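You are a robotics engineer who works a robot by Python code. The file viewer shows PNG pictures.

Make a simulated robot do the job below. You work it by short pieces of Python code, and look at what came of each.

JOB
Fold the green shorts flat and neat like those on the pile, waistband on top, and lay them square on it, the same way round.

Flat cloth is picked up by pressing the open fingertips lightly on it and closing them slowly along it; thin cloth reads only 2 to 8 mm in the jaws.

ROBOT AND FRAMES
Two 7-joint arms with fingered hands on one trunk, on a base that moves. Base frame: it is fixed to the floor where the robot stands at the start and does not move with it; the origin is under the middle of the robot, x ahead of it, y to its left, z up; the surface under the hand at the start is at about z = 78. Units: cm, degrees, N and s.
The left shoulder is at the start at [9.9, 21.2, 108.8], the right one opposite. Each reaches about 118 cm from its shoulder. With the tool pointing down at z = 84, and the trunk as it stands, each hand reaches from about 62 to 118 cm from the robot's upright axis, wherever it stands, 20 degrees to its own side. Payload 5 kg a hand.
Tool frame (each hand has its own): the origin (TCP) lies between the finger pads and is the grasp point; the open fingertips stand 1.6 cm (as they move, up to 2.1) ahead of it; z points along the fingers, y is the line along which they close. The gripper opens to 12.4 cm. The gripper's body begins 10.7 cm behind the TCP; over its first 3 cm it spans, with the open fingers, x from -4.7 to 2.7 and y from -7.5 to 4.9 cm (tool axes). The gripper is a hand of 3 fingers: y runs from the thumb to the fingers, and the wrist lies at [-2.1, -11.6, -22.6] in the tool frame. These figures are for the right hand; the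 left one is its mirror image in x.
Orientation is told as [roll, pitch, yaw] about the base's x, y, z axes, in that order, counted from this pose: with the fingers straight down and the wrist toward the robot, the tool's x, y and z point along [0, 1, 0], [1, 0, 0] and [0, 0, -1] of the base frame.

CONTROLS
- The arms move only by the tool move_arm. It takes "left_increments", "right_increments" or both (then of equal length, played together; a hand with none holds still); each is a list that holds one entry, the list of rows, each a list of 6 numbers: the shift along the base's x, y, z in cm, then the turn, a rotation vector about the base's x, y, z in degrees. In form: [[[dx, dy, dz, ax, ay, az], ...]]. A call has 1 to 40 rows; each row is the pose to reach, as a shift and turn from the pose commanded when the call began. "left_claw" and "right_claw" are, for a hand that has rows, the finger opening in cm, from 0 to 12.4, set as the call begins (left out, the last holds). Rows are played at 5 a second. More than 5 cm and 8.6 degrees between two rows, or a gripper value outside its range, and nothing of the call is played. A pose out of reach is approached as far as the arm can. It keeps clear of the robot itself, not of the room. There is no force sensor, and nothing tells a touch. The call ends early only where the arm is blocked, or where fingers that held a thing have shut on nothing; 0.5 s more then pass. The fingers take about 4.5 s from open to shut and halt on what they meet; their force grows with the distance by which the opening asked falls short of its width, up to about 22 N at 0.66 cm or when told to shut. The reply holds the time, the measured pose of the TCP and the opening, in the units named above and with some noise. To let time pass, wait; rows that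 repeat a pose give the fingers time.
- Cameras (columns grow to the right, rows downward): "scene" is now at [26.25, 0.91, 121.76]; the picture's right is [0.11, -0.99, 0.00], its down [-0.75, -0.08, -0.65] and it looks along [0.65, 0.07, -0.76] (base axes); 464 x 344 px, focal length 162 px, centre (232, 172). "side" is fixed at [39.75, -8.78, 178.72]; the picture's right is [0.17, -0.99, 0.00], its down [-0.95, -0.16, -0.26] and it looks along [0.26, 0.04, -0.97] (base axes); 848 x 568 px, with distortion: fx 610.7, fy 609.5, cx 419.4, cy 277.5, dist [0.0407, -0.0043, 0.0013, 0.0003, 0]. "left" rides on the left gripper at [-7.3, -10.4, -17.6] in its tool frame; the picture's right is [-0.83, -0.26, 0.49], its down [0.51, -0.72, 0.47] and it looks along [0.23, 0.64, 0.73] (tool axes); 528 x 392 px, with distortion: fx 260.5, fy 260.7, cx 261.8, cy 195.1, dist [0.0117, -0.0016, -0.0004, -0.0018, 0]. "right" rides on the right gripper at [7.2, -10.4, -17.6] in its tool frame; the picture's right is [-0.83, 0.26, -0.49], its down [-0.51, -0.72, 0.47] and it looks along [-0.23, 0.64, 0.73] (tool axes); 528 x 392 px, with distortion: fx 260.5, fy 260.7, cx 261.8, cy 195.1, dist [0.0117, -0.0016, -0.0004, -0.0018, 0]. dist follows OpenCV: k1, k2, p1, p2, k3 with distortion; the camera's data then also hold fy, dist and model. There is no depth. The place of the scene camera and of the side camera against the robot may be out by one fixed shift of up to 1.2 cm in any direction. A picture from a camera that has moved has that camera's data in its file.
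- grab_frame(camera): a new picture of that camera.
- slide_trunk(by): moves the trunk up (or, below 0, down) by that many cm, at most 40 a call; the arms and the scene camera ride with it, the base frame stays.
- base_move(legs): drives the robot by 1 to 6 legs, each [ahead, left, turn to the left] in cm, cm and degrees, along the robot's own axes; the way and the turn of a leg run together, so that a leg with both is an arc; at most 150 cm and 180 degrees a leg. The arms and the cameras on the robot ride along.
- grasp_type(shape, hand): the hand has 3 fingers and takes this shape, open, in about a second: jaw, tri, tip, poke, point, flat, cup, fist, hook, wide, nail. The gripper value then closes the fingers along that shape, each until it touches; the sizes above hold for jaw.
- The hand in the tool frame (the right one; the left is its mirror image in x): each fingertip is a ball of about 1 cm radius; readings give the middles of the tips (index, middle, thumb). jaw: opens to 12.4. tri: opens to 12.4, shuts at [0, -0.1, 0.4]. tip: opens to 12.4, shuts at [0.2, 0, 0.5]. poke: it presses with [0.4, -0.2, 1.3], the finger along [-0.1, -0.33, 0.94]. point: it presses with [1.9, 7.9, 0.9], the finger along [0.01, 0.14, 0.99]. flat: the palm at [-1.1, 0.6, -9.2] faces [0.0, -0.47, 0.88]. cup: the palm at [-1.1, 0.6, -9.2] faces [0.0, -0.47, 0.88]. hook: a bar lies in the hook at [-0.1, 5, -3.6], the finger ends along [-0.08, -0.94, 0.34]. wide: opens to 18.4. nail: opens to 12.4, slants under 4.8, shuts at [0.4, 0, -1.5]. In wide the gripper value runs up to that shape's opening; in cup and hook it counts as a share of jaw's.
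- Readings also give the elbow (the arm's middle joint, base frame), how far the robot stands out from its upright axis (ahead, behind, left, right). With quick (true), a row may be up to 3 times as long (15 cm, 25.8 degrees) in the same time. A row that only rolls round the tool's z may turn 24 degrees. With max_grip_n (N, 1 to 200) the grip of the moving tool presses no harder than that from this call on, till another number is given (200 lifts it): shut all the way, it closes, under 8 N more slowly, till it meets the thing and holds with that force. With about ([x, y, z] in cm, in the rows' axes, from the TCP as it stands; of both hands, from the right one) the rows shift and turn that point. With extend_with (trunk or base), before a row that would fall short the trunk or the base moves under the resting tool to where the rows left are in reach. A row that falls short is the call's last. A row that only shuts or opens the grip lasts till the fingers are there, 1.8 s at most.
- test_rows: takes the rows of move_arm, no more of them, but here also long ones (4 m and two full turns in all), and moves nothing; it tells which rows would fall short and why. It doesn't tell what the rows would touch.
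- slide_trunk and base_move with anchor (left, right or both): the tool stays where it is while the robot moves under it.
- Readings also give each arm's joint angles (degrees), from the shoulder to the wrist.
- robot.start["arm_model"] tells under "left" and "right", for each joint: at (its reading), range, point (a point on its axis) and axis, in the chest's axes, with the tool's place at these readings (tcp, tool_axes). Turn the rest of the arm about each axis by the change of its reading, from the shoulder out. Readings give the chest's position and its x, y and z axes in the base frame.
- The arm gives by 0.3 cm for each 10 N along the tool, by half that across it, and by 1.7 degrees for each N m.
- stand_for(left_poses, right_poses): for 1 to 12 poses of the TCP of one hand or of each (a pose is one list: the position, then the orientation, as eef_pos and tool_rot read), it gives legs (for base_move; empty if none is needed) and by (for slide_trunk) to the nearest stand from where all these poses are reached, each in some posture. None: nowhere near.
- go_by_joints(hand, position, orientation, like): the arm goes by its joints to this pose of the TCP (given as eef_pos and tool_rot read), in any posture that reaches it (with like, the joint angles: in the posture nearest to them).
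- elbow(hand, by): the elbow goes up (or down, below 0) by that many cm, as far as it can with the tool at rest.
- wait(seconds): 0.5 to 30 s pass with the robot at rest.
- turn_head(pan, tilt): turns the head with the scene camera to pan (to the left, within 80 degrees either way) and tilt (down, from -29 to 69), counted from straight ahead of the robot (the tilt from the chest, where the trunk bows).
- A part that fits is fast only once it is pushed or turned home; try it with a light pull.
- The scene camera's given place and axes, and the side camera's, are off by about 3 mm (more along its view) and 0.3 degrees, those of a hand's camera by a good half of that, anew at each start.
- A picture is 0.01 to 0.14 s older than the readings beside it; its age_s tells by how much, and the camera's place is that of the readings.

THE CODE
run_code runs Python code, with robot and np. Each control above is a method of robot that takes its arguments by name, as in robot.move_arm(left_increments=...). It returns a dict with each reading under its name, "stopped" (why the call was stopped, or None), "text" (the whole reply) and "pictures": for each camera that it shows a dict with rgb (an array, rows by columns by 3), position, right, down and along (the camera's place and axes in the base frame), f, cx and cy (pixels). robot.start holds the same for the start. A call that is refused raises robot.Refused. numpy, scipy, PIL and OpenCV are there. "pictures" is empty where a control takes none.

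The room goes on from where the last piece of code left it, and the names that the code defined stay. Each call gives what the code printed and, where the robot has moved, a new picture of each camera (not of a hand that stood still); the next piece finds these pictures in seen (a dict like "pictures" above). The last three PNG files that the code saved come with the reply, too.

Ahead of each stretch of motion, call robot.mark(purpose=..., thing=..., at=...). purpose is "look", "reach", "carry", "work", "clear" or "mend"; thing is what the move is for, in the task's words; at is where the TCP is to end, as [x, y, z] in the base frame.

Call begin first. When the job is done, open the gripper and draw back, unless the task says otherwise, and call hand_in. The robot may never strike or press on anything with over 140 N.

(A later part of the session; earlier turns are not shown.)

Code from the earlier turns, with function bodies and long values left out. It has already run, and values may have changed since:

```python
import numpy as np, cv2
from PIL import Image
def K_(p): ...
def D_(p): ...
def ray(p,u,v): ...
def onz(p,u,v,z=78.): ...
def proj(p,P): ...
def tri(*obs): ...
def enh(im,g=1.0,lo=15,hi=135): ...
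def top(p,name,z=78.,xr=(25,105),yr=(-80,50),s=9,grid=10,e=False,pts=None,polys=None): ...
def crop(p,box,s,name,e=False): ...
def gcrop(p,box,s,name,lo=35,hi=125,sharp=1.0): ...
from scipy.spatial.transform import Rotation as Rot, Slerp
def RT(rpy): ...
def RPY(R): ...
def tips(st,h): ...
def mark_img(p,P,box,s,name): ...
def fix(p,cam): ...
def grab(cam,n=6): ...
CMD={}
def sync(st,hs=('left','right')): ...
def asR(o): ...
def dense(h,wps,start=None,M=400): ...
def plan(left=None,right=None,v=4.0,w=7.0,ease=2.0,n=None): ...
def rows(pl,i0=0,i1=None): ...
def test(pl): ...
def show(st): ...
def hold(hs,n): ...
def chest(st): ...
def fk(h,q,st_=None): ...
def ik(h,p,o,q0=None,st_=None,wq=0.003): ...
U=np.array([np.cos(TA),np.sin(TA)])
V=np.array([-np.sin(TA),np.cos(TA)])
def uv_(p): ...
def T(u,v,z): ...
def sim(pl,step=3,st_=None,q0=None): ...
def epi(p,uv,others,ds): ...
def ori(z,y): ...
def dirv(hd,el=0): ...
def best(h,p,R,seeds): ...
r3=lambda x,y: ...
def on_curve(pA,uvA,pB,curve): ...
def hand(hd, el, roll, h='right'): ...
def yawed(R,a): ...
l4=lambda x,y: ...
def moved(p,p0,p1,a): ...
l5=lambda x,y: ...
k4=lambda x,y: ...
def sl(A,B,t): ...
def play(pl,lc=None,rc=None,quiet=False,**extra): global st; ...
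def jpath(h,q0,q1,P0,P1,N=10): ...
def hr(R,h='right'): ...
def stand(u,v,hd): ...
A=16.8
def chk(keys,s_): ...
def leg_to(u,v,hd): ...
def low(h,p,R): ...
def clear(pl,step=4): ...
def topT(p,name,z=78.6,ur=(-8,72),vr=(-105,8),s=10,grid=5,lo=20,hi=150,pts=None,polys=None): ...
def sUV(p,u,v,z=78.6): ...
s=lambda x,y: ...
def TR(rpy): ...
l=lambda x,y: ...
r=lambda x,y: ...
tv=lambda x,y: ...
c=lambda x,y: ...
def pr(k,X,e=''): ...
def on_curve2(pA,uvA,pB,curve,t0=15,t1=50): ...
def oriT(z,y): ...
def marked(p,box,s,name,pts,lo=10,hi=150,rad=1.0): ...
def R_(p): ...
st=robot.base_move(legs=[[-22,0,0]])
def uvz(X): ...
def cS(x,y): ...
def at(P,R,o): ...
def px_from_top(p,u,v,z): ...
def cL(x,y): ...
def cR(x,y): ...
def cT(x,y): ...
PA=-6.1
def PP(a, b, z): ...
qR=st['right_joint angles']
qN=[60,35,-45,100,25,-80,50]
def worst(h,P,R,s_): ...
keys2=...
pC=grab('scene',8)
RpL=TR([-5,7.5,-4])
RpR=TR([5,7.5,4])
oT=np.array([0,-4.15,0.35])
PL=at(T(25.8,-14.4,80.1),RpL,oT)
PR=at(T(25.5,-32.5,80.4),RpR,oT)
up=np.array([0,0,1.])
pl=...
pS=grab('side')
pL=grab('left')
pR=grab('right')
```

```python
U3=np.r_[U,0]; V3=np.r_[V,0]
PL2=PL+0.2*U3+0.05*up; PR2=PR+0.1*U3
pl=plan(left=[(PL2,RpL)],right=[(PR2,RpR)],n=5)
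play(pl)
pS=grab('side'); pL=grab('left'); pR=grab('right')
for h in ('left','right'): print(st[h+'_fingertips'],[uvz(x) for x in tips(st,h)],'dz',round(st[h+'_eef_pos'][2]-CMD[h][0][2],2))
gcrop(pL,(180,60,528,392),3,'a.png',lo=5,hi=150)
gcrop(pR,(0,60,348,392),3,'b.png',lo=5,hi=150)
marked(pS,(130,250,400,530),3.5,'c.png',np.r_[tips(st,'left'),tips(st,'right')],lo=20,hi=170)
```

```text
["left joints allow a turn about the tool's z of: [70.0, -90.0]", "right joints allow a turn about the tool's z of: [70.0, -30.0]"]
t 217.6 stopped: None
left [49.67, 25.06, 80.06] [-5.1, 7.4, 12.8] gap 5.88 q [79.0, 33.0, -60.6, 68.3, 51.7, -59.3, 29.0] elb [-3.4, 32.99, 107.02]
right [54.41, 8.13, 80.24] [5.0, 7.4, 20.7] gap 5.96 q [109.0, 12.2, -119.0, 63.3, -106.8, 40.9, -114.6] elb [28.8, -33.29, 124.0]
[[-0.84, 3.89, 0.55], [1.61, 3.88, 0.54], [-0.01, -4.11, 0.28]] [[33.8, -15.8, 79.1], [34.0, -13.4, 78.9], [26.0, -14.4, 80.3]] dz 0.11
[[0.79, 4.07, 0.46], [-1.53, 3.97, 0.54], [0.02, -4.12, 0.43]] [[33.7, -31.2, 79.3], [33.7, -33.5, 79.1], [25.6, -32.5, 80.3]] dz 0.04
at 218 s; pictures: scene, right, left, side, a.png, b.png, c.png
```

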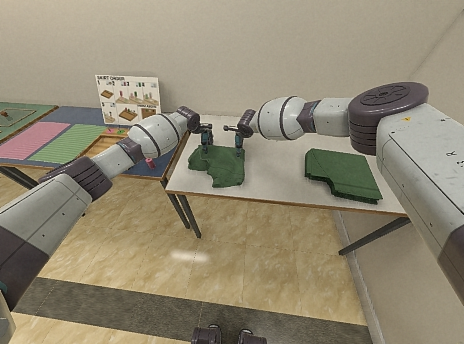

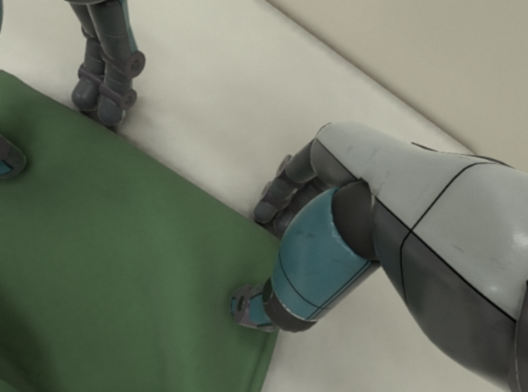

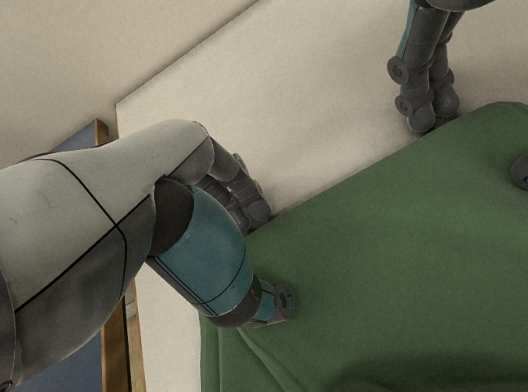

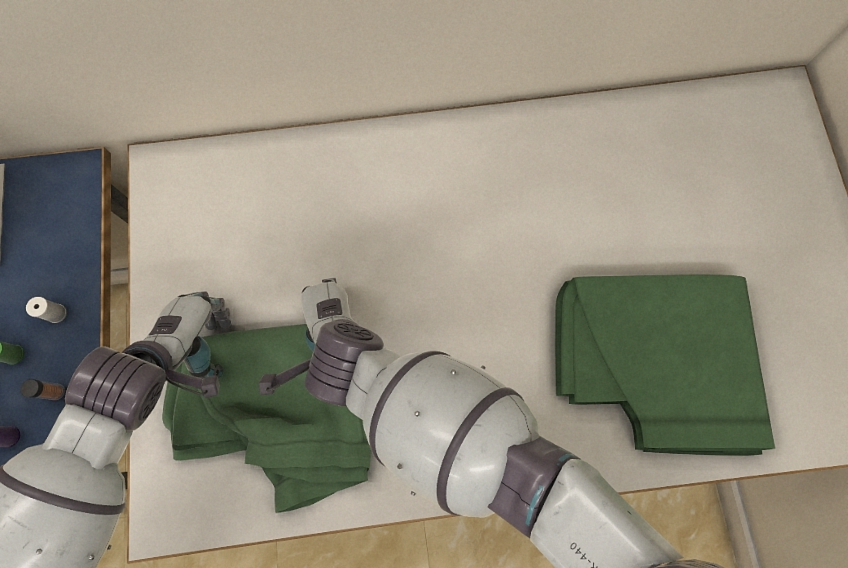

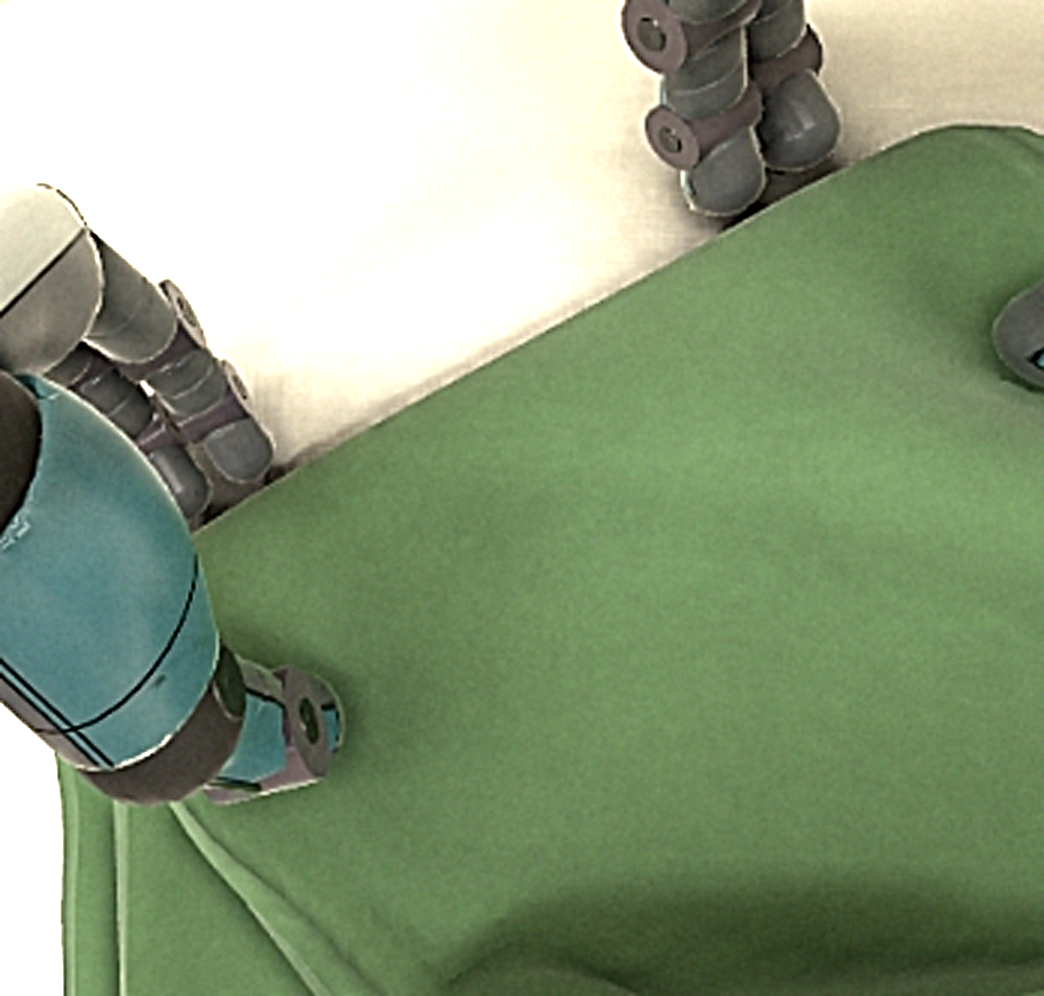

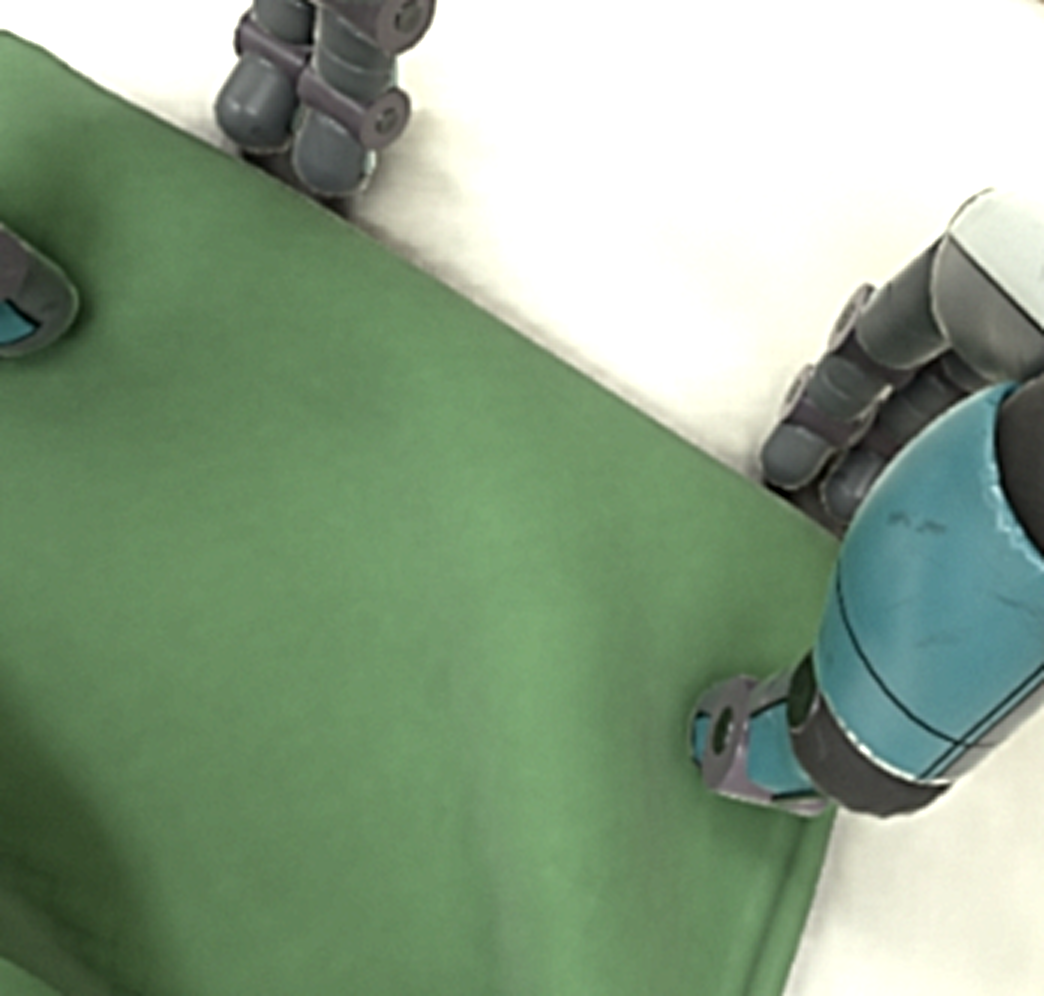

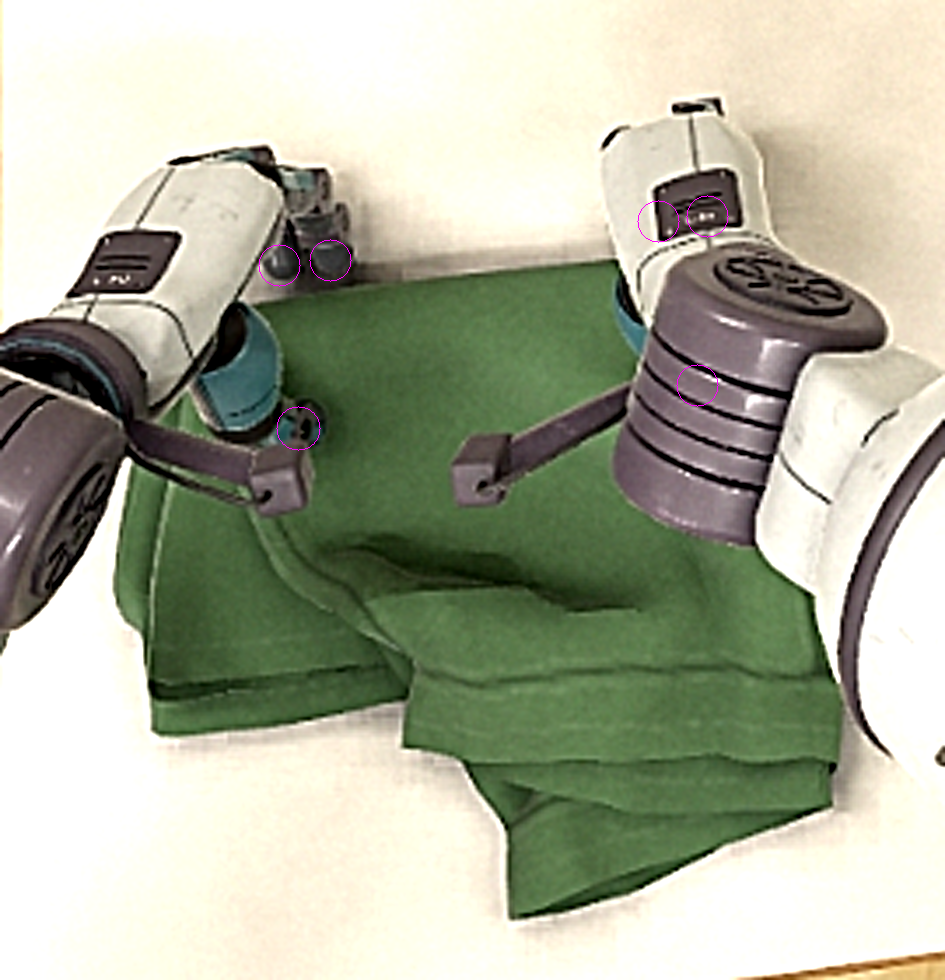

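```python
yL=RpL[:,1].copy(); yL[2]=0; yL/=np.linalg.norm(yL); yR=RpR[:,1].copy(); yR[2]=0; yR/=np.linalg.norm(yR)
PL3=PL2-1.25*yL-0.15*up; PR3=PR2-1.25*yR-0.33*up
pl=plan(left=[(PL3,RpL)],right=[(PR3,RpR)],n=5,ease=0.5)
play(pl,lc=3.5,rc=3.5)
def look2():
    global pS,pL,pR
    pS=grab('side'); pL=grab('left'); pR=grab('right')
    for h in ('left','right'): print(st[h+'_fingertips'],[uvz(x) for x in tips(st,h)],'dz',round(st[h+'_eef_pos'][2]-CMD[h][0][2],2))
    gcrop(pL,(180,60,528,392),3,'a.png',lo=5,hi=150)
    gcrop(pR,(0,60,348,392),3,'b.png',lo=5,hi=150)
    gcrop(pS,(130,250,400,530),3.5,'c.png',lo=20,hi=170)
look2()
```

```text
["left joints allow a turn about the tool's z of: [80.0, -90.0]", "right joints allow a turn about the tool's z of: [80.0, -30.0]"]
t 219.1 stopped: None
left [48.51, 24.84, 79.86] [-5.1, 7.5, 12.8] gap 2.32 q [78.0, 34.3, -60.5, 71.0, 51.1, -59.7, 30.4] elb [-4.48, 33.6, 106.71]
right [53.26, 7.72, 79.99] [5.0, 7.4, 20.7] gap 2.64 q [109.5, 13.1, -119.5, 66.3, -109.0, 41.0, -111.6] elb [28.99, -34.08, 124.31]
[[-0.77, 1.69, 0.42], [1.54, 2.06, 0.4], [-0.09, -1.52, 0.1]] [[30.5, -15.5, 79.3], [31.0, -13.2, 79.1], [27.4, -14.5, 80.0]] dz 0.06
[[0.73, 1.88, 0.44], [-1.44, 2.24, 0.38], [0.13, -1.73, 0.22]] [[30.3, -31.4, 79.4], [30.8, -33.6, 79.2], [26.8, -32.3, 80.0]] dz 0.12
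at 220 s; pictures: scene, right, left, side, a.png, b.png, c.png
```

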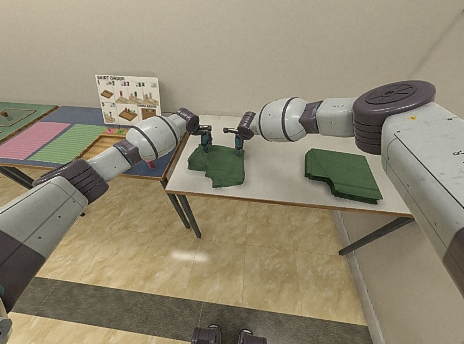

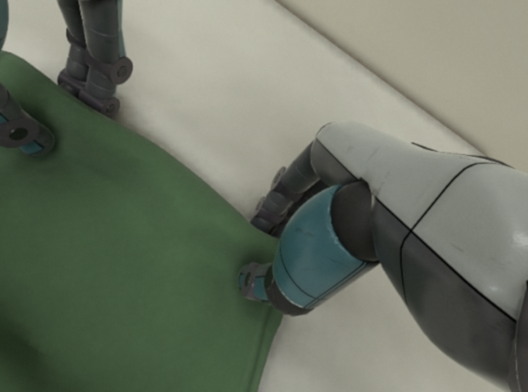

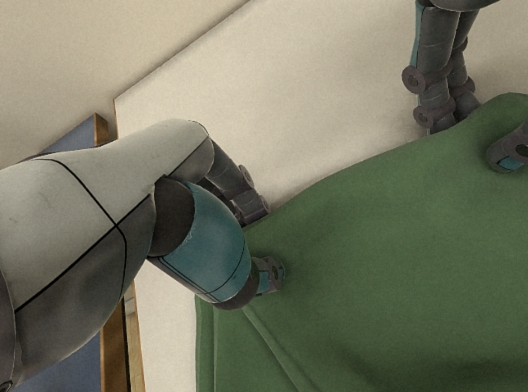

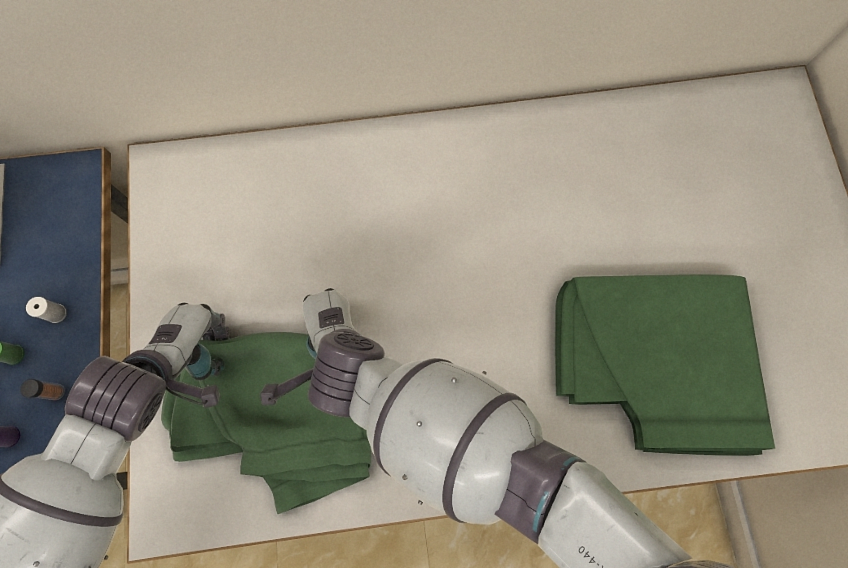

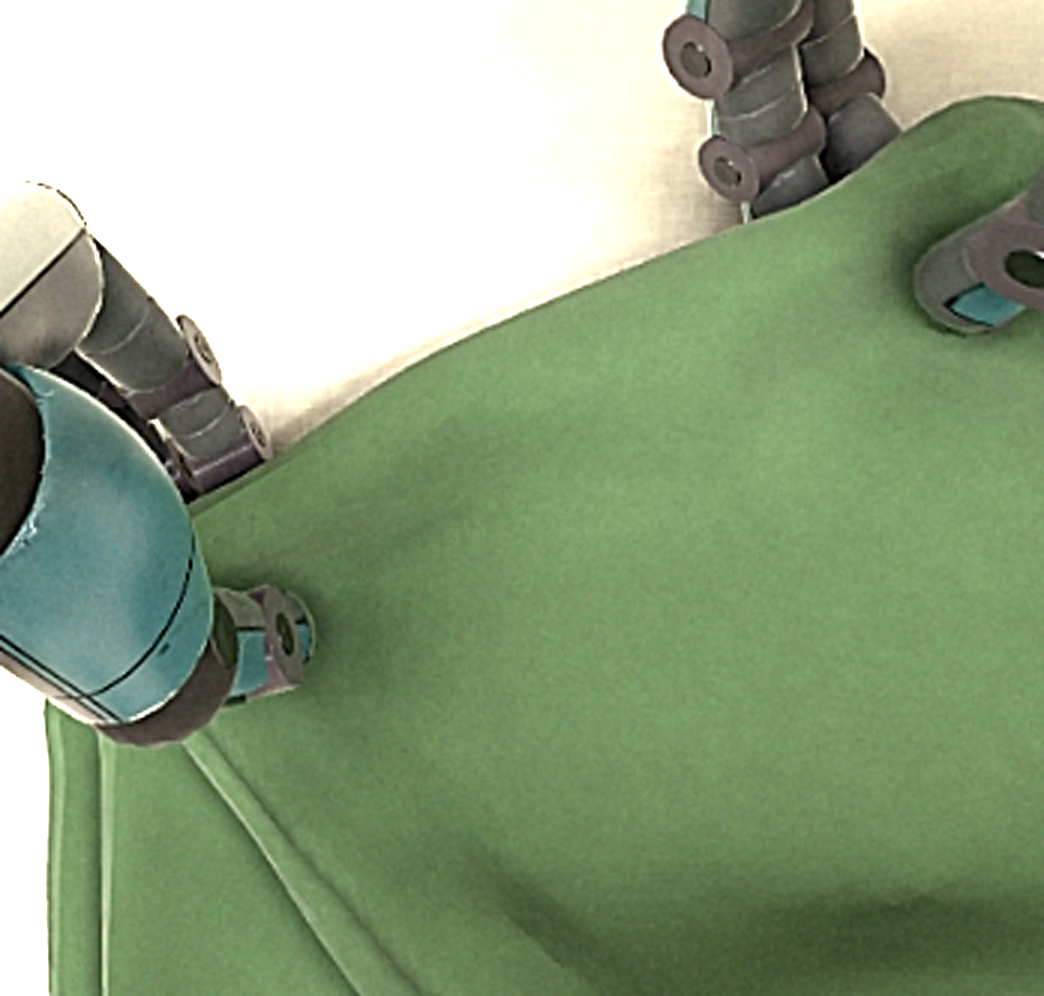

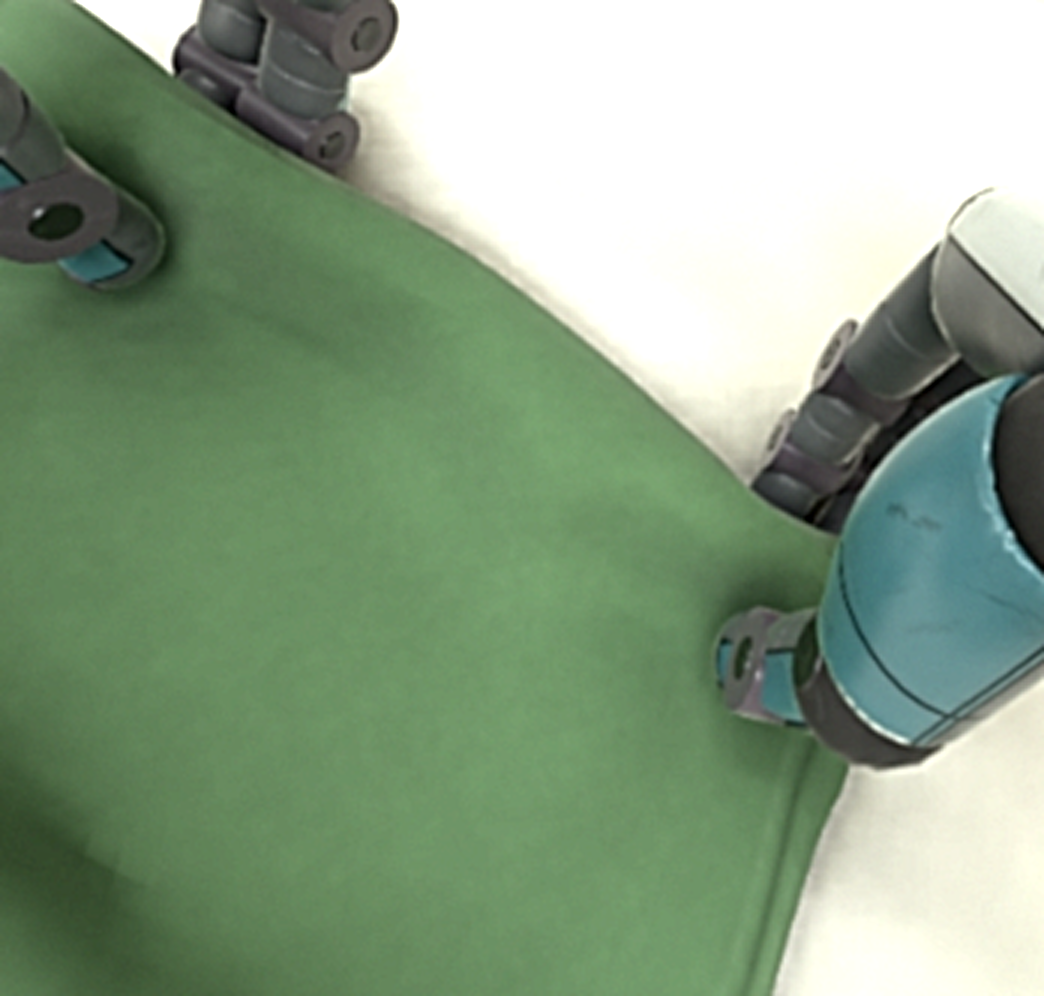

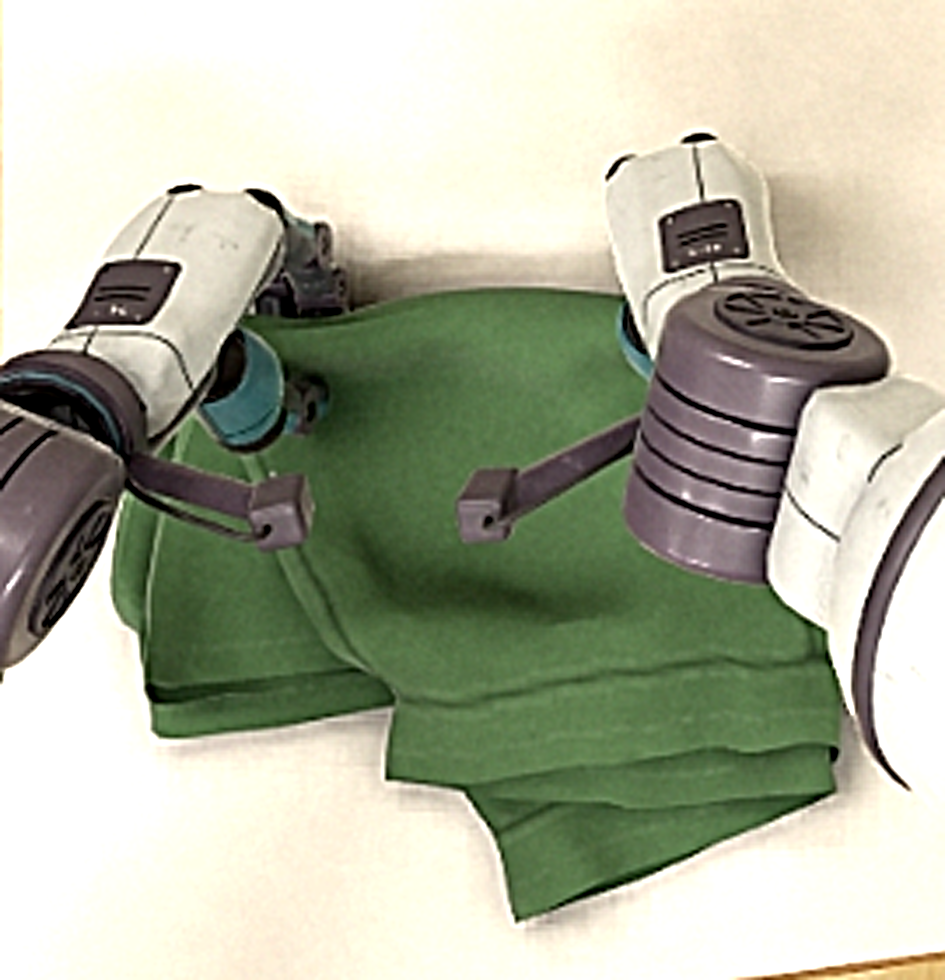

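```python
PL4=PL3-0.7*yL; PR4=PR3-0.8*yR+0.05*up
pl=plan(left=[(PL4,RpL)],right=[(PR4,RpR)],n=3,ease=0.5)
for h in pl: pl[h]+= [pl[h][-1]]*5
play(pl,lc=0,rc=0)
look2()
```

```text
["left joints allow a turn about the tool's z of: [80.0, -100.0]", "right joints allow a turn about the tool's z of: [80.0, -30.0]"]
t 222.0 stopped: None
left [47.78, 24.61, 79.96] [-5.1, 7.5, 12.8] gap 0.8 q [77.5, 35.0, -60.4, 72.6, 50.7, -60.0, 31.2] elb [-5.1, 34.0, 106.58]
right [52.47, 7.51, 80.15] [5.1, 7.3, 20.7] gap 1.28 q [109.9, 13.8, -119.7, 68.2, -110.3, 41.3, -109.8] elb [29.12, -34.58, 124.7]
[[-0.83, 1.15, 0.41], [1.47, 1.34, 0.36], [-0.15, -1.11, 0.2]] [[29.2, -15.5, 79.5], [29.5, -13.2, 79.3], [27.0, -14.6, 79.9]] dz 0.16
[[0.74, 1.33, 0.42], [-1.51, 1.39, 0.35], [0.09, -1.37, 0.2]] [[28.9, -31.4, 79.6], [29.1, -33.7, 79.5], [26.3, -32.3, 80.1]] dz 0.23
at 222 s; pictures: scene, right, left, side, a.png, b.png, c.png
```

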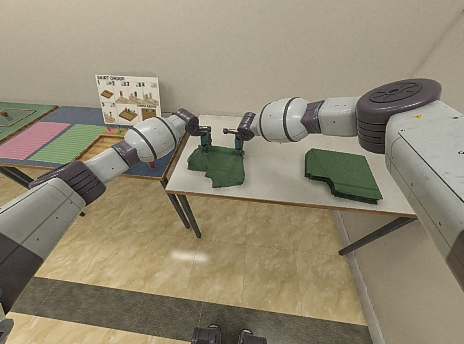

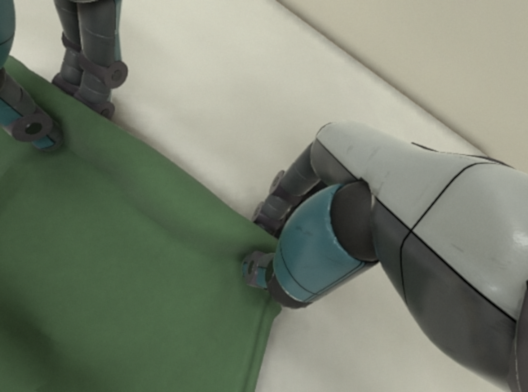

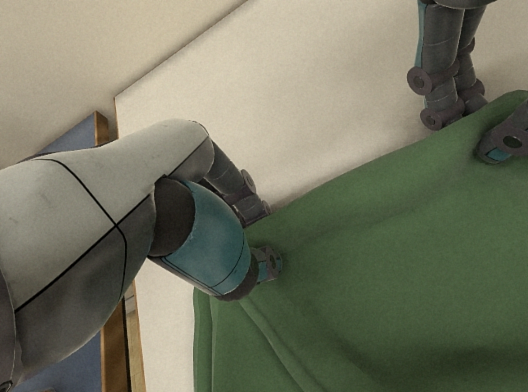

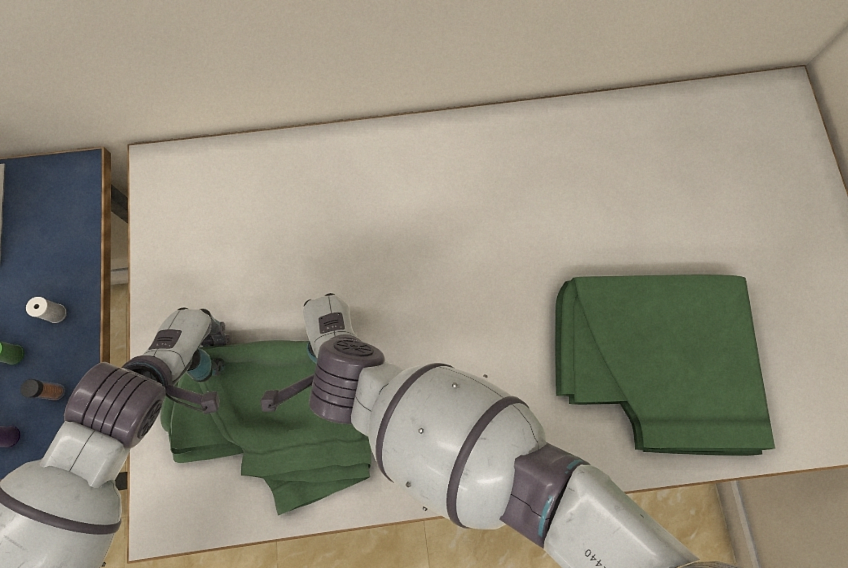

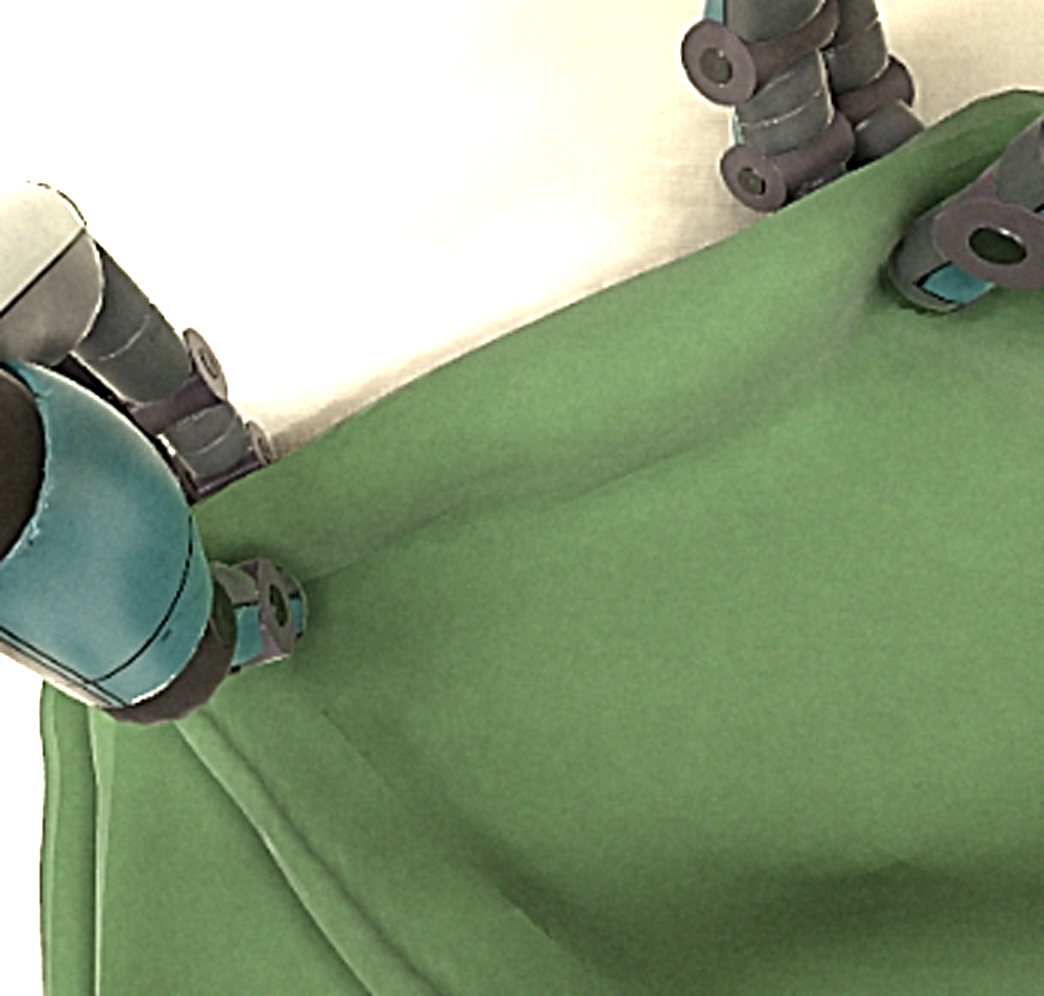

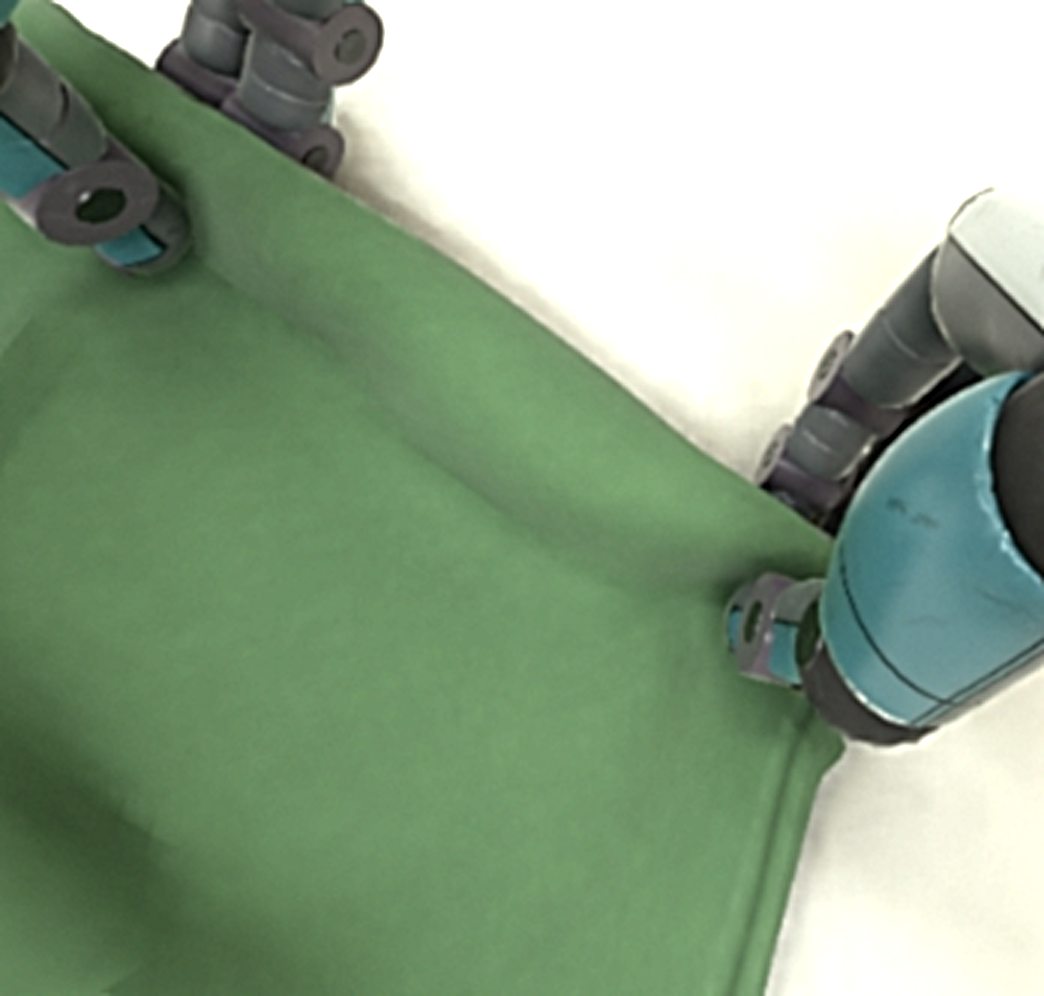

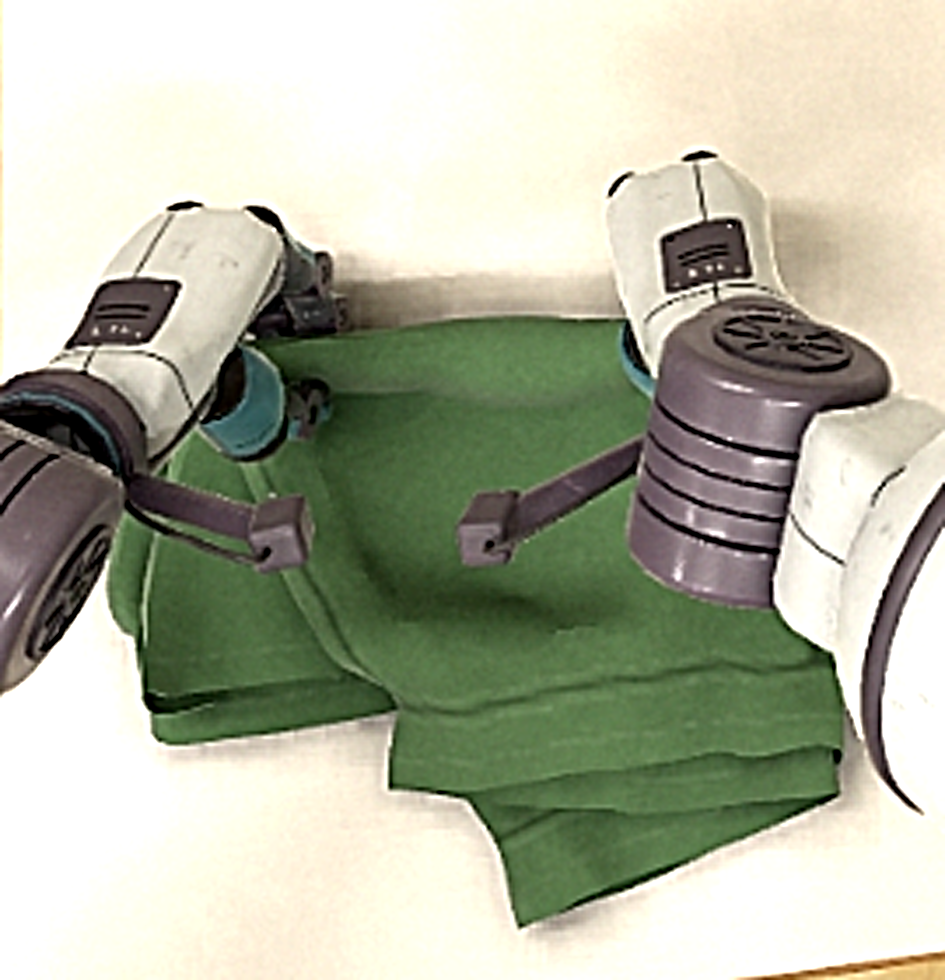

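```python
robot.mark(purpose='carry',thing='folded green shorts onto the pile',at=PP(-3,4,84).tolist())
RcL=TR([-6,6,-1]); RcR=TR([6,6,1])
print(uvz(PL4),uvz(PR4))
pl=plan(left=[(PL4+3*up-0.3*U3,RpL),(T(25.5,-14.7,90),RcL)],right=[(PR4+3*up-0.1*U3,RpR),(T(25.3,-32.4,90.1),RcR)],v=1.4,w=5)
play(pl)
look2()
pC=grab('scene',10); gcrop(pC,(170,115,265,200),11,'c.png',lo=10,hi=150)
```

```text
[28.2, -14.5, 79.8] [27.7, -32.4, 79.9]
["left joints allow a turn about the tool's z of: [120.0, -140.0]", "right joints allow a turn about the tool's z of: [110.0, -40.0]"]
t 224.7 stopped: None
left [45.22, 23.67, 90.01] [-5.9, 6.2, 15.8] gap 0.52 q [80.0, 40.4, -58.1, 85.6, 50.6, -68.8, 39.7] elb [-7.3, 37.29, 109.71]
right [50.18, 6.67, 90.17] [5.9, 6.2, 17.9] gap 0.88 q [118.5, 18.3, -118.8, 80.7, -111.1, 47.4, -101.7] elb [29.4, -38.4, 131.88]
[[-0.79, 1.24, 0.47], [1.46, 1.17, 0.48], [-0.1, -1.19, 0.28]] [[26.6, -15.6, 89.5], [26.6, -13.3, 89.3], [24.2, -14.8, 89.9]] dz 0.01
[[0.88, 1.19, 0.36], [-1.62, 1.31, 0.36], [0.04, -1.37, 0.35]] [[26.4, -31.5, 89.8], [26.6, -34.0, 89.5], [23.9, -32.4, 90.0]] dz 0.07
at 225 s; pictures: scene, right, left, side, a.png, b.png, c.png
```

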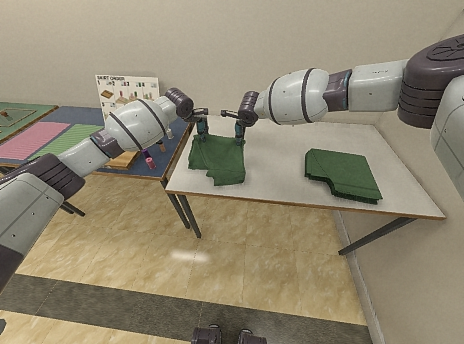

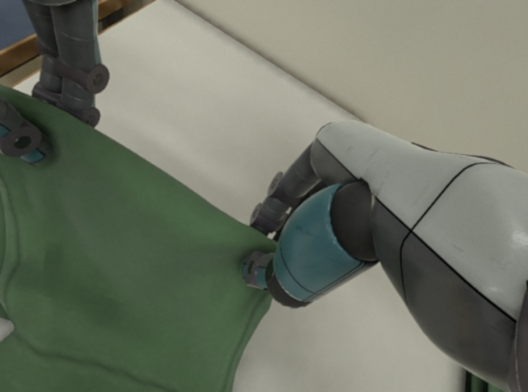

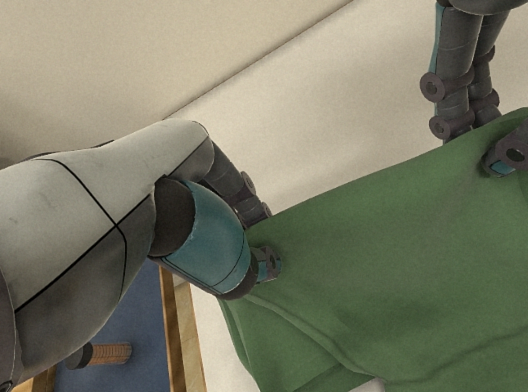

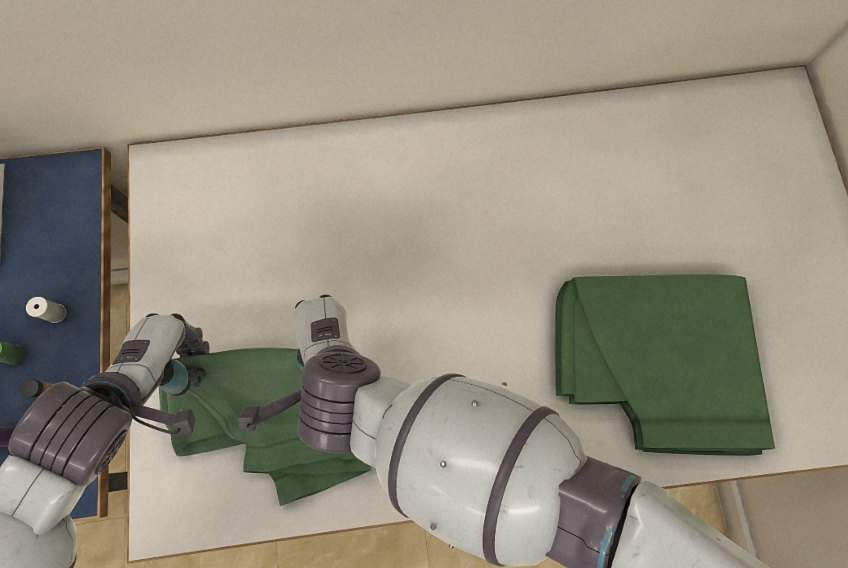

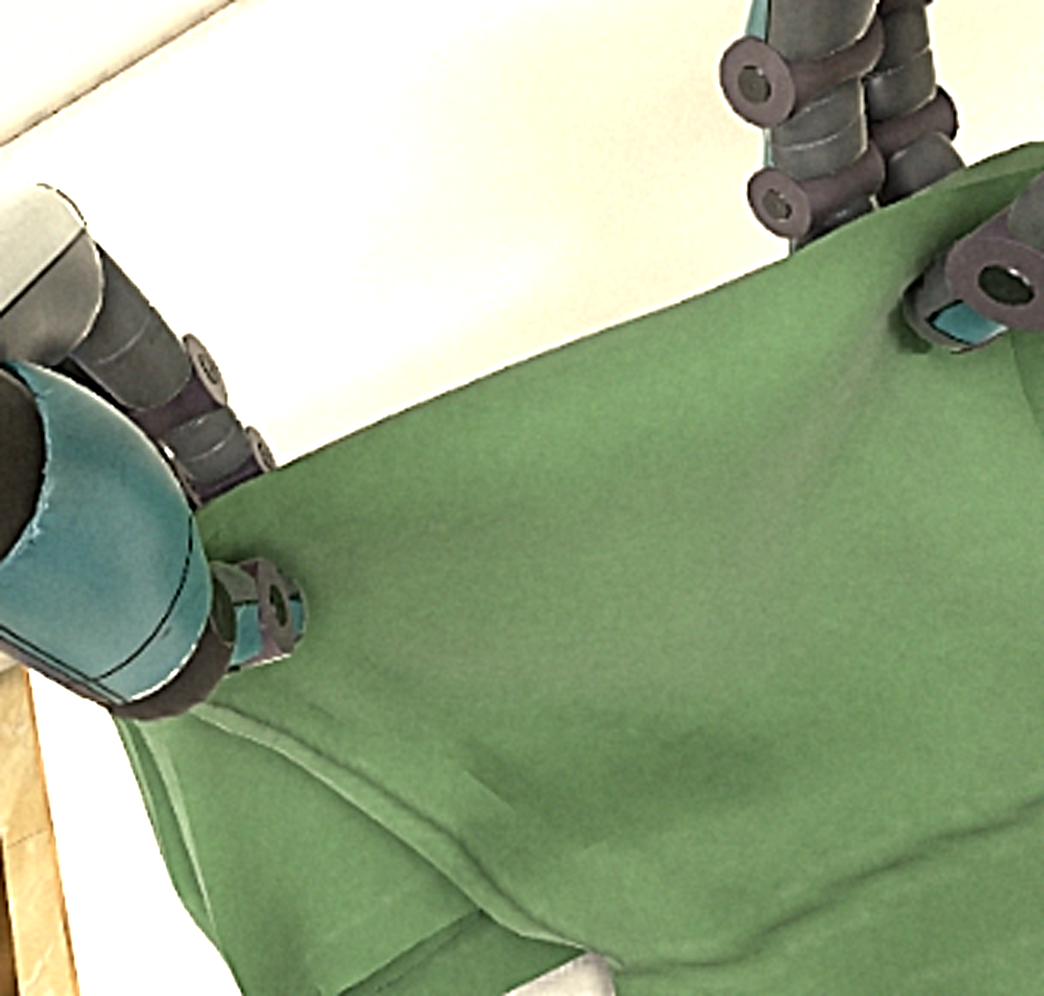

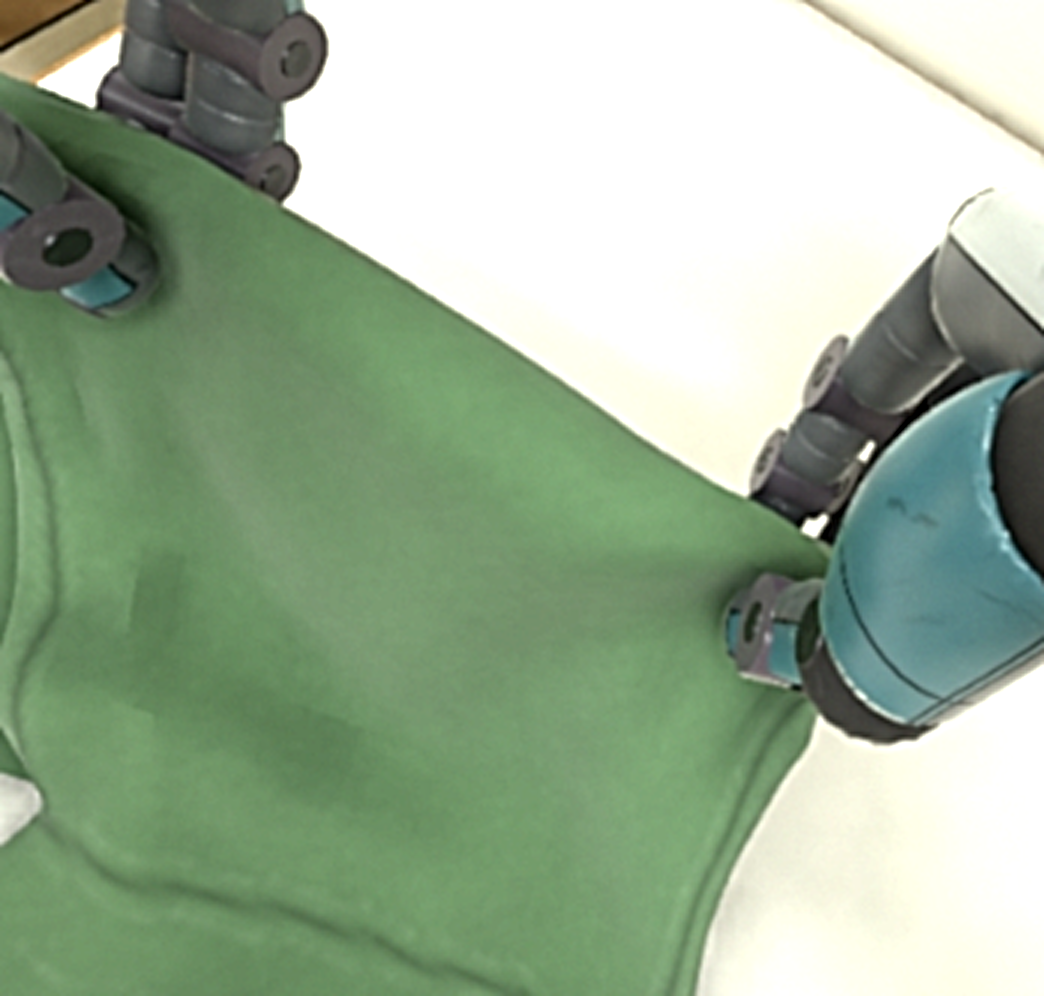

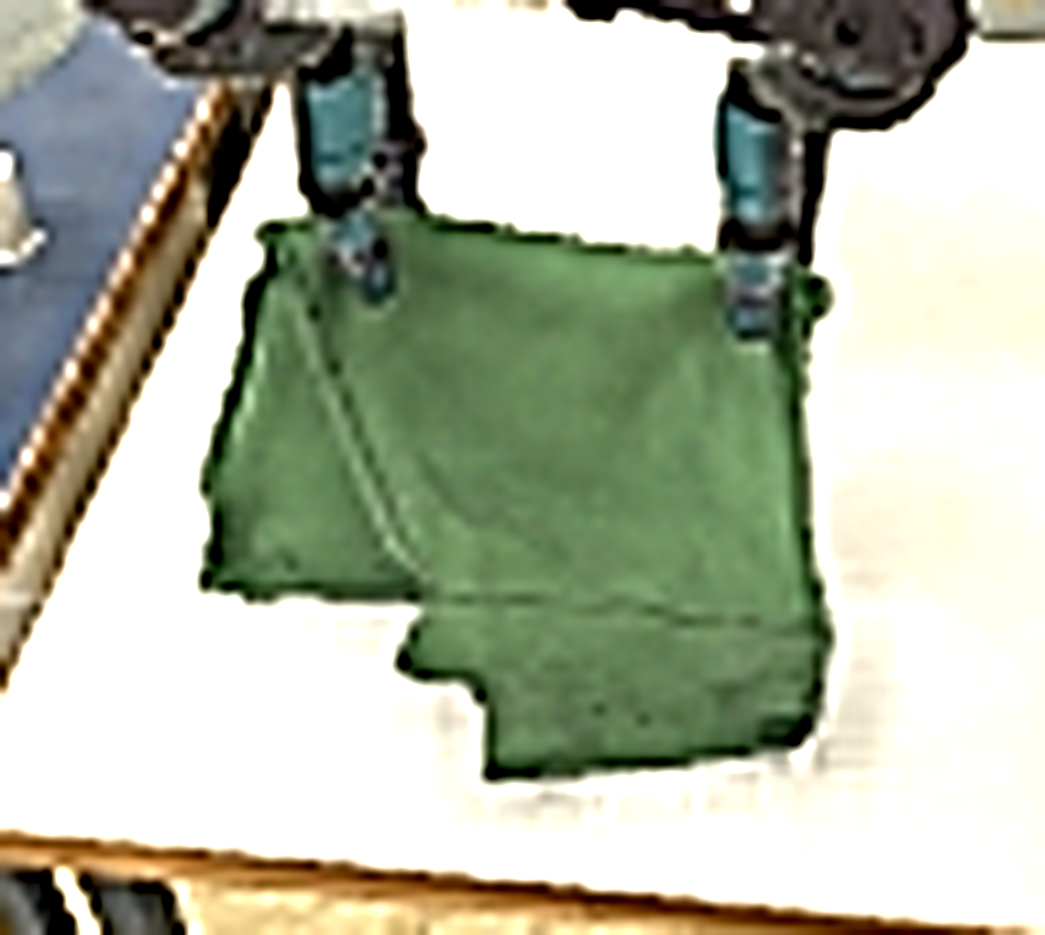

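```python
BF=(-48,-38,A-9)
def pre(P,R,b=BF):
    x,y,h0=st['robot x, y, heading']; Rz=Rot.from_euler('z',h0-b[2],degrees=True).as_matrix()
    return Rz@(P-T(b[0],b[1],0))+np.array([x,y,0]),Rz@R
bR,bL=4.1,21.8
HL=(PP(-28,bL,109),TR([-6,5,PA-1])); HR=(PP(-28,bR,109),TR([6,5,PA+1]))
QL,QR=pre(*HL),pre(*HR); print(uvz(QL[0]),uvz(QR[0]),RPY(QL[1]),RPY(QR[1]),leg_to(*BF))
```

```text
[-1.4, -65.0, 109.0] [-0.4, -82.6, 109.0] [-6.  5. 19.] [ 6.  5. 21.] [11.951156377824235, -0.7641484119267796, -9.3]
at 225 s; pictures: none, as the robot has not moved
```

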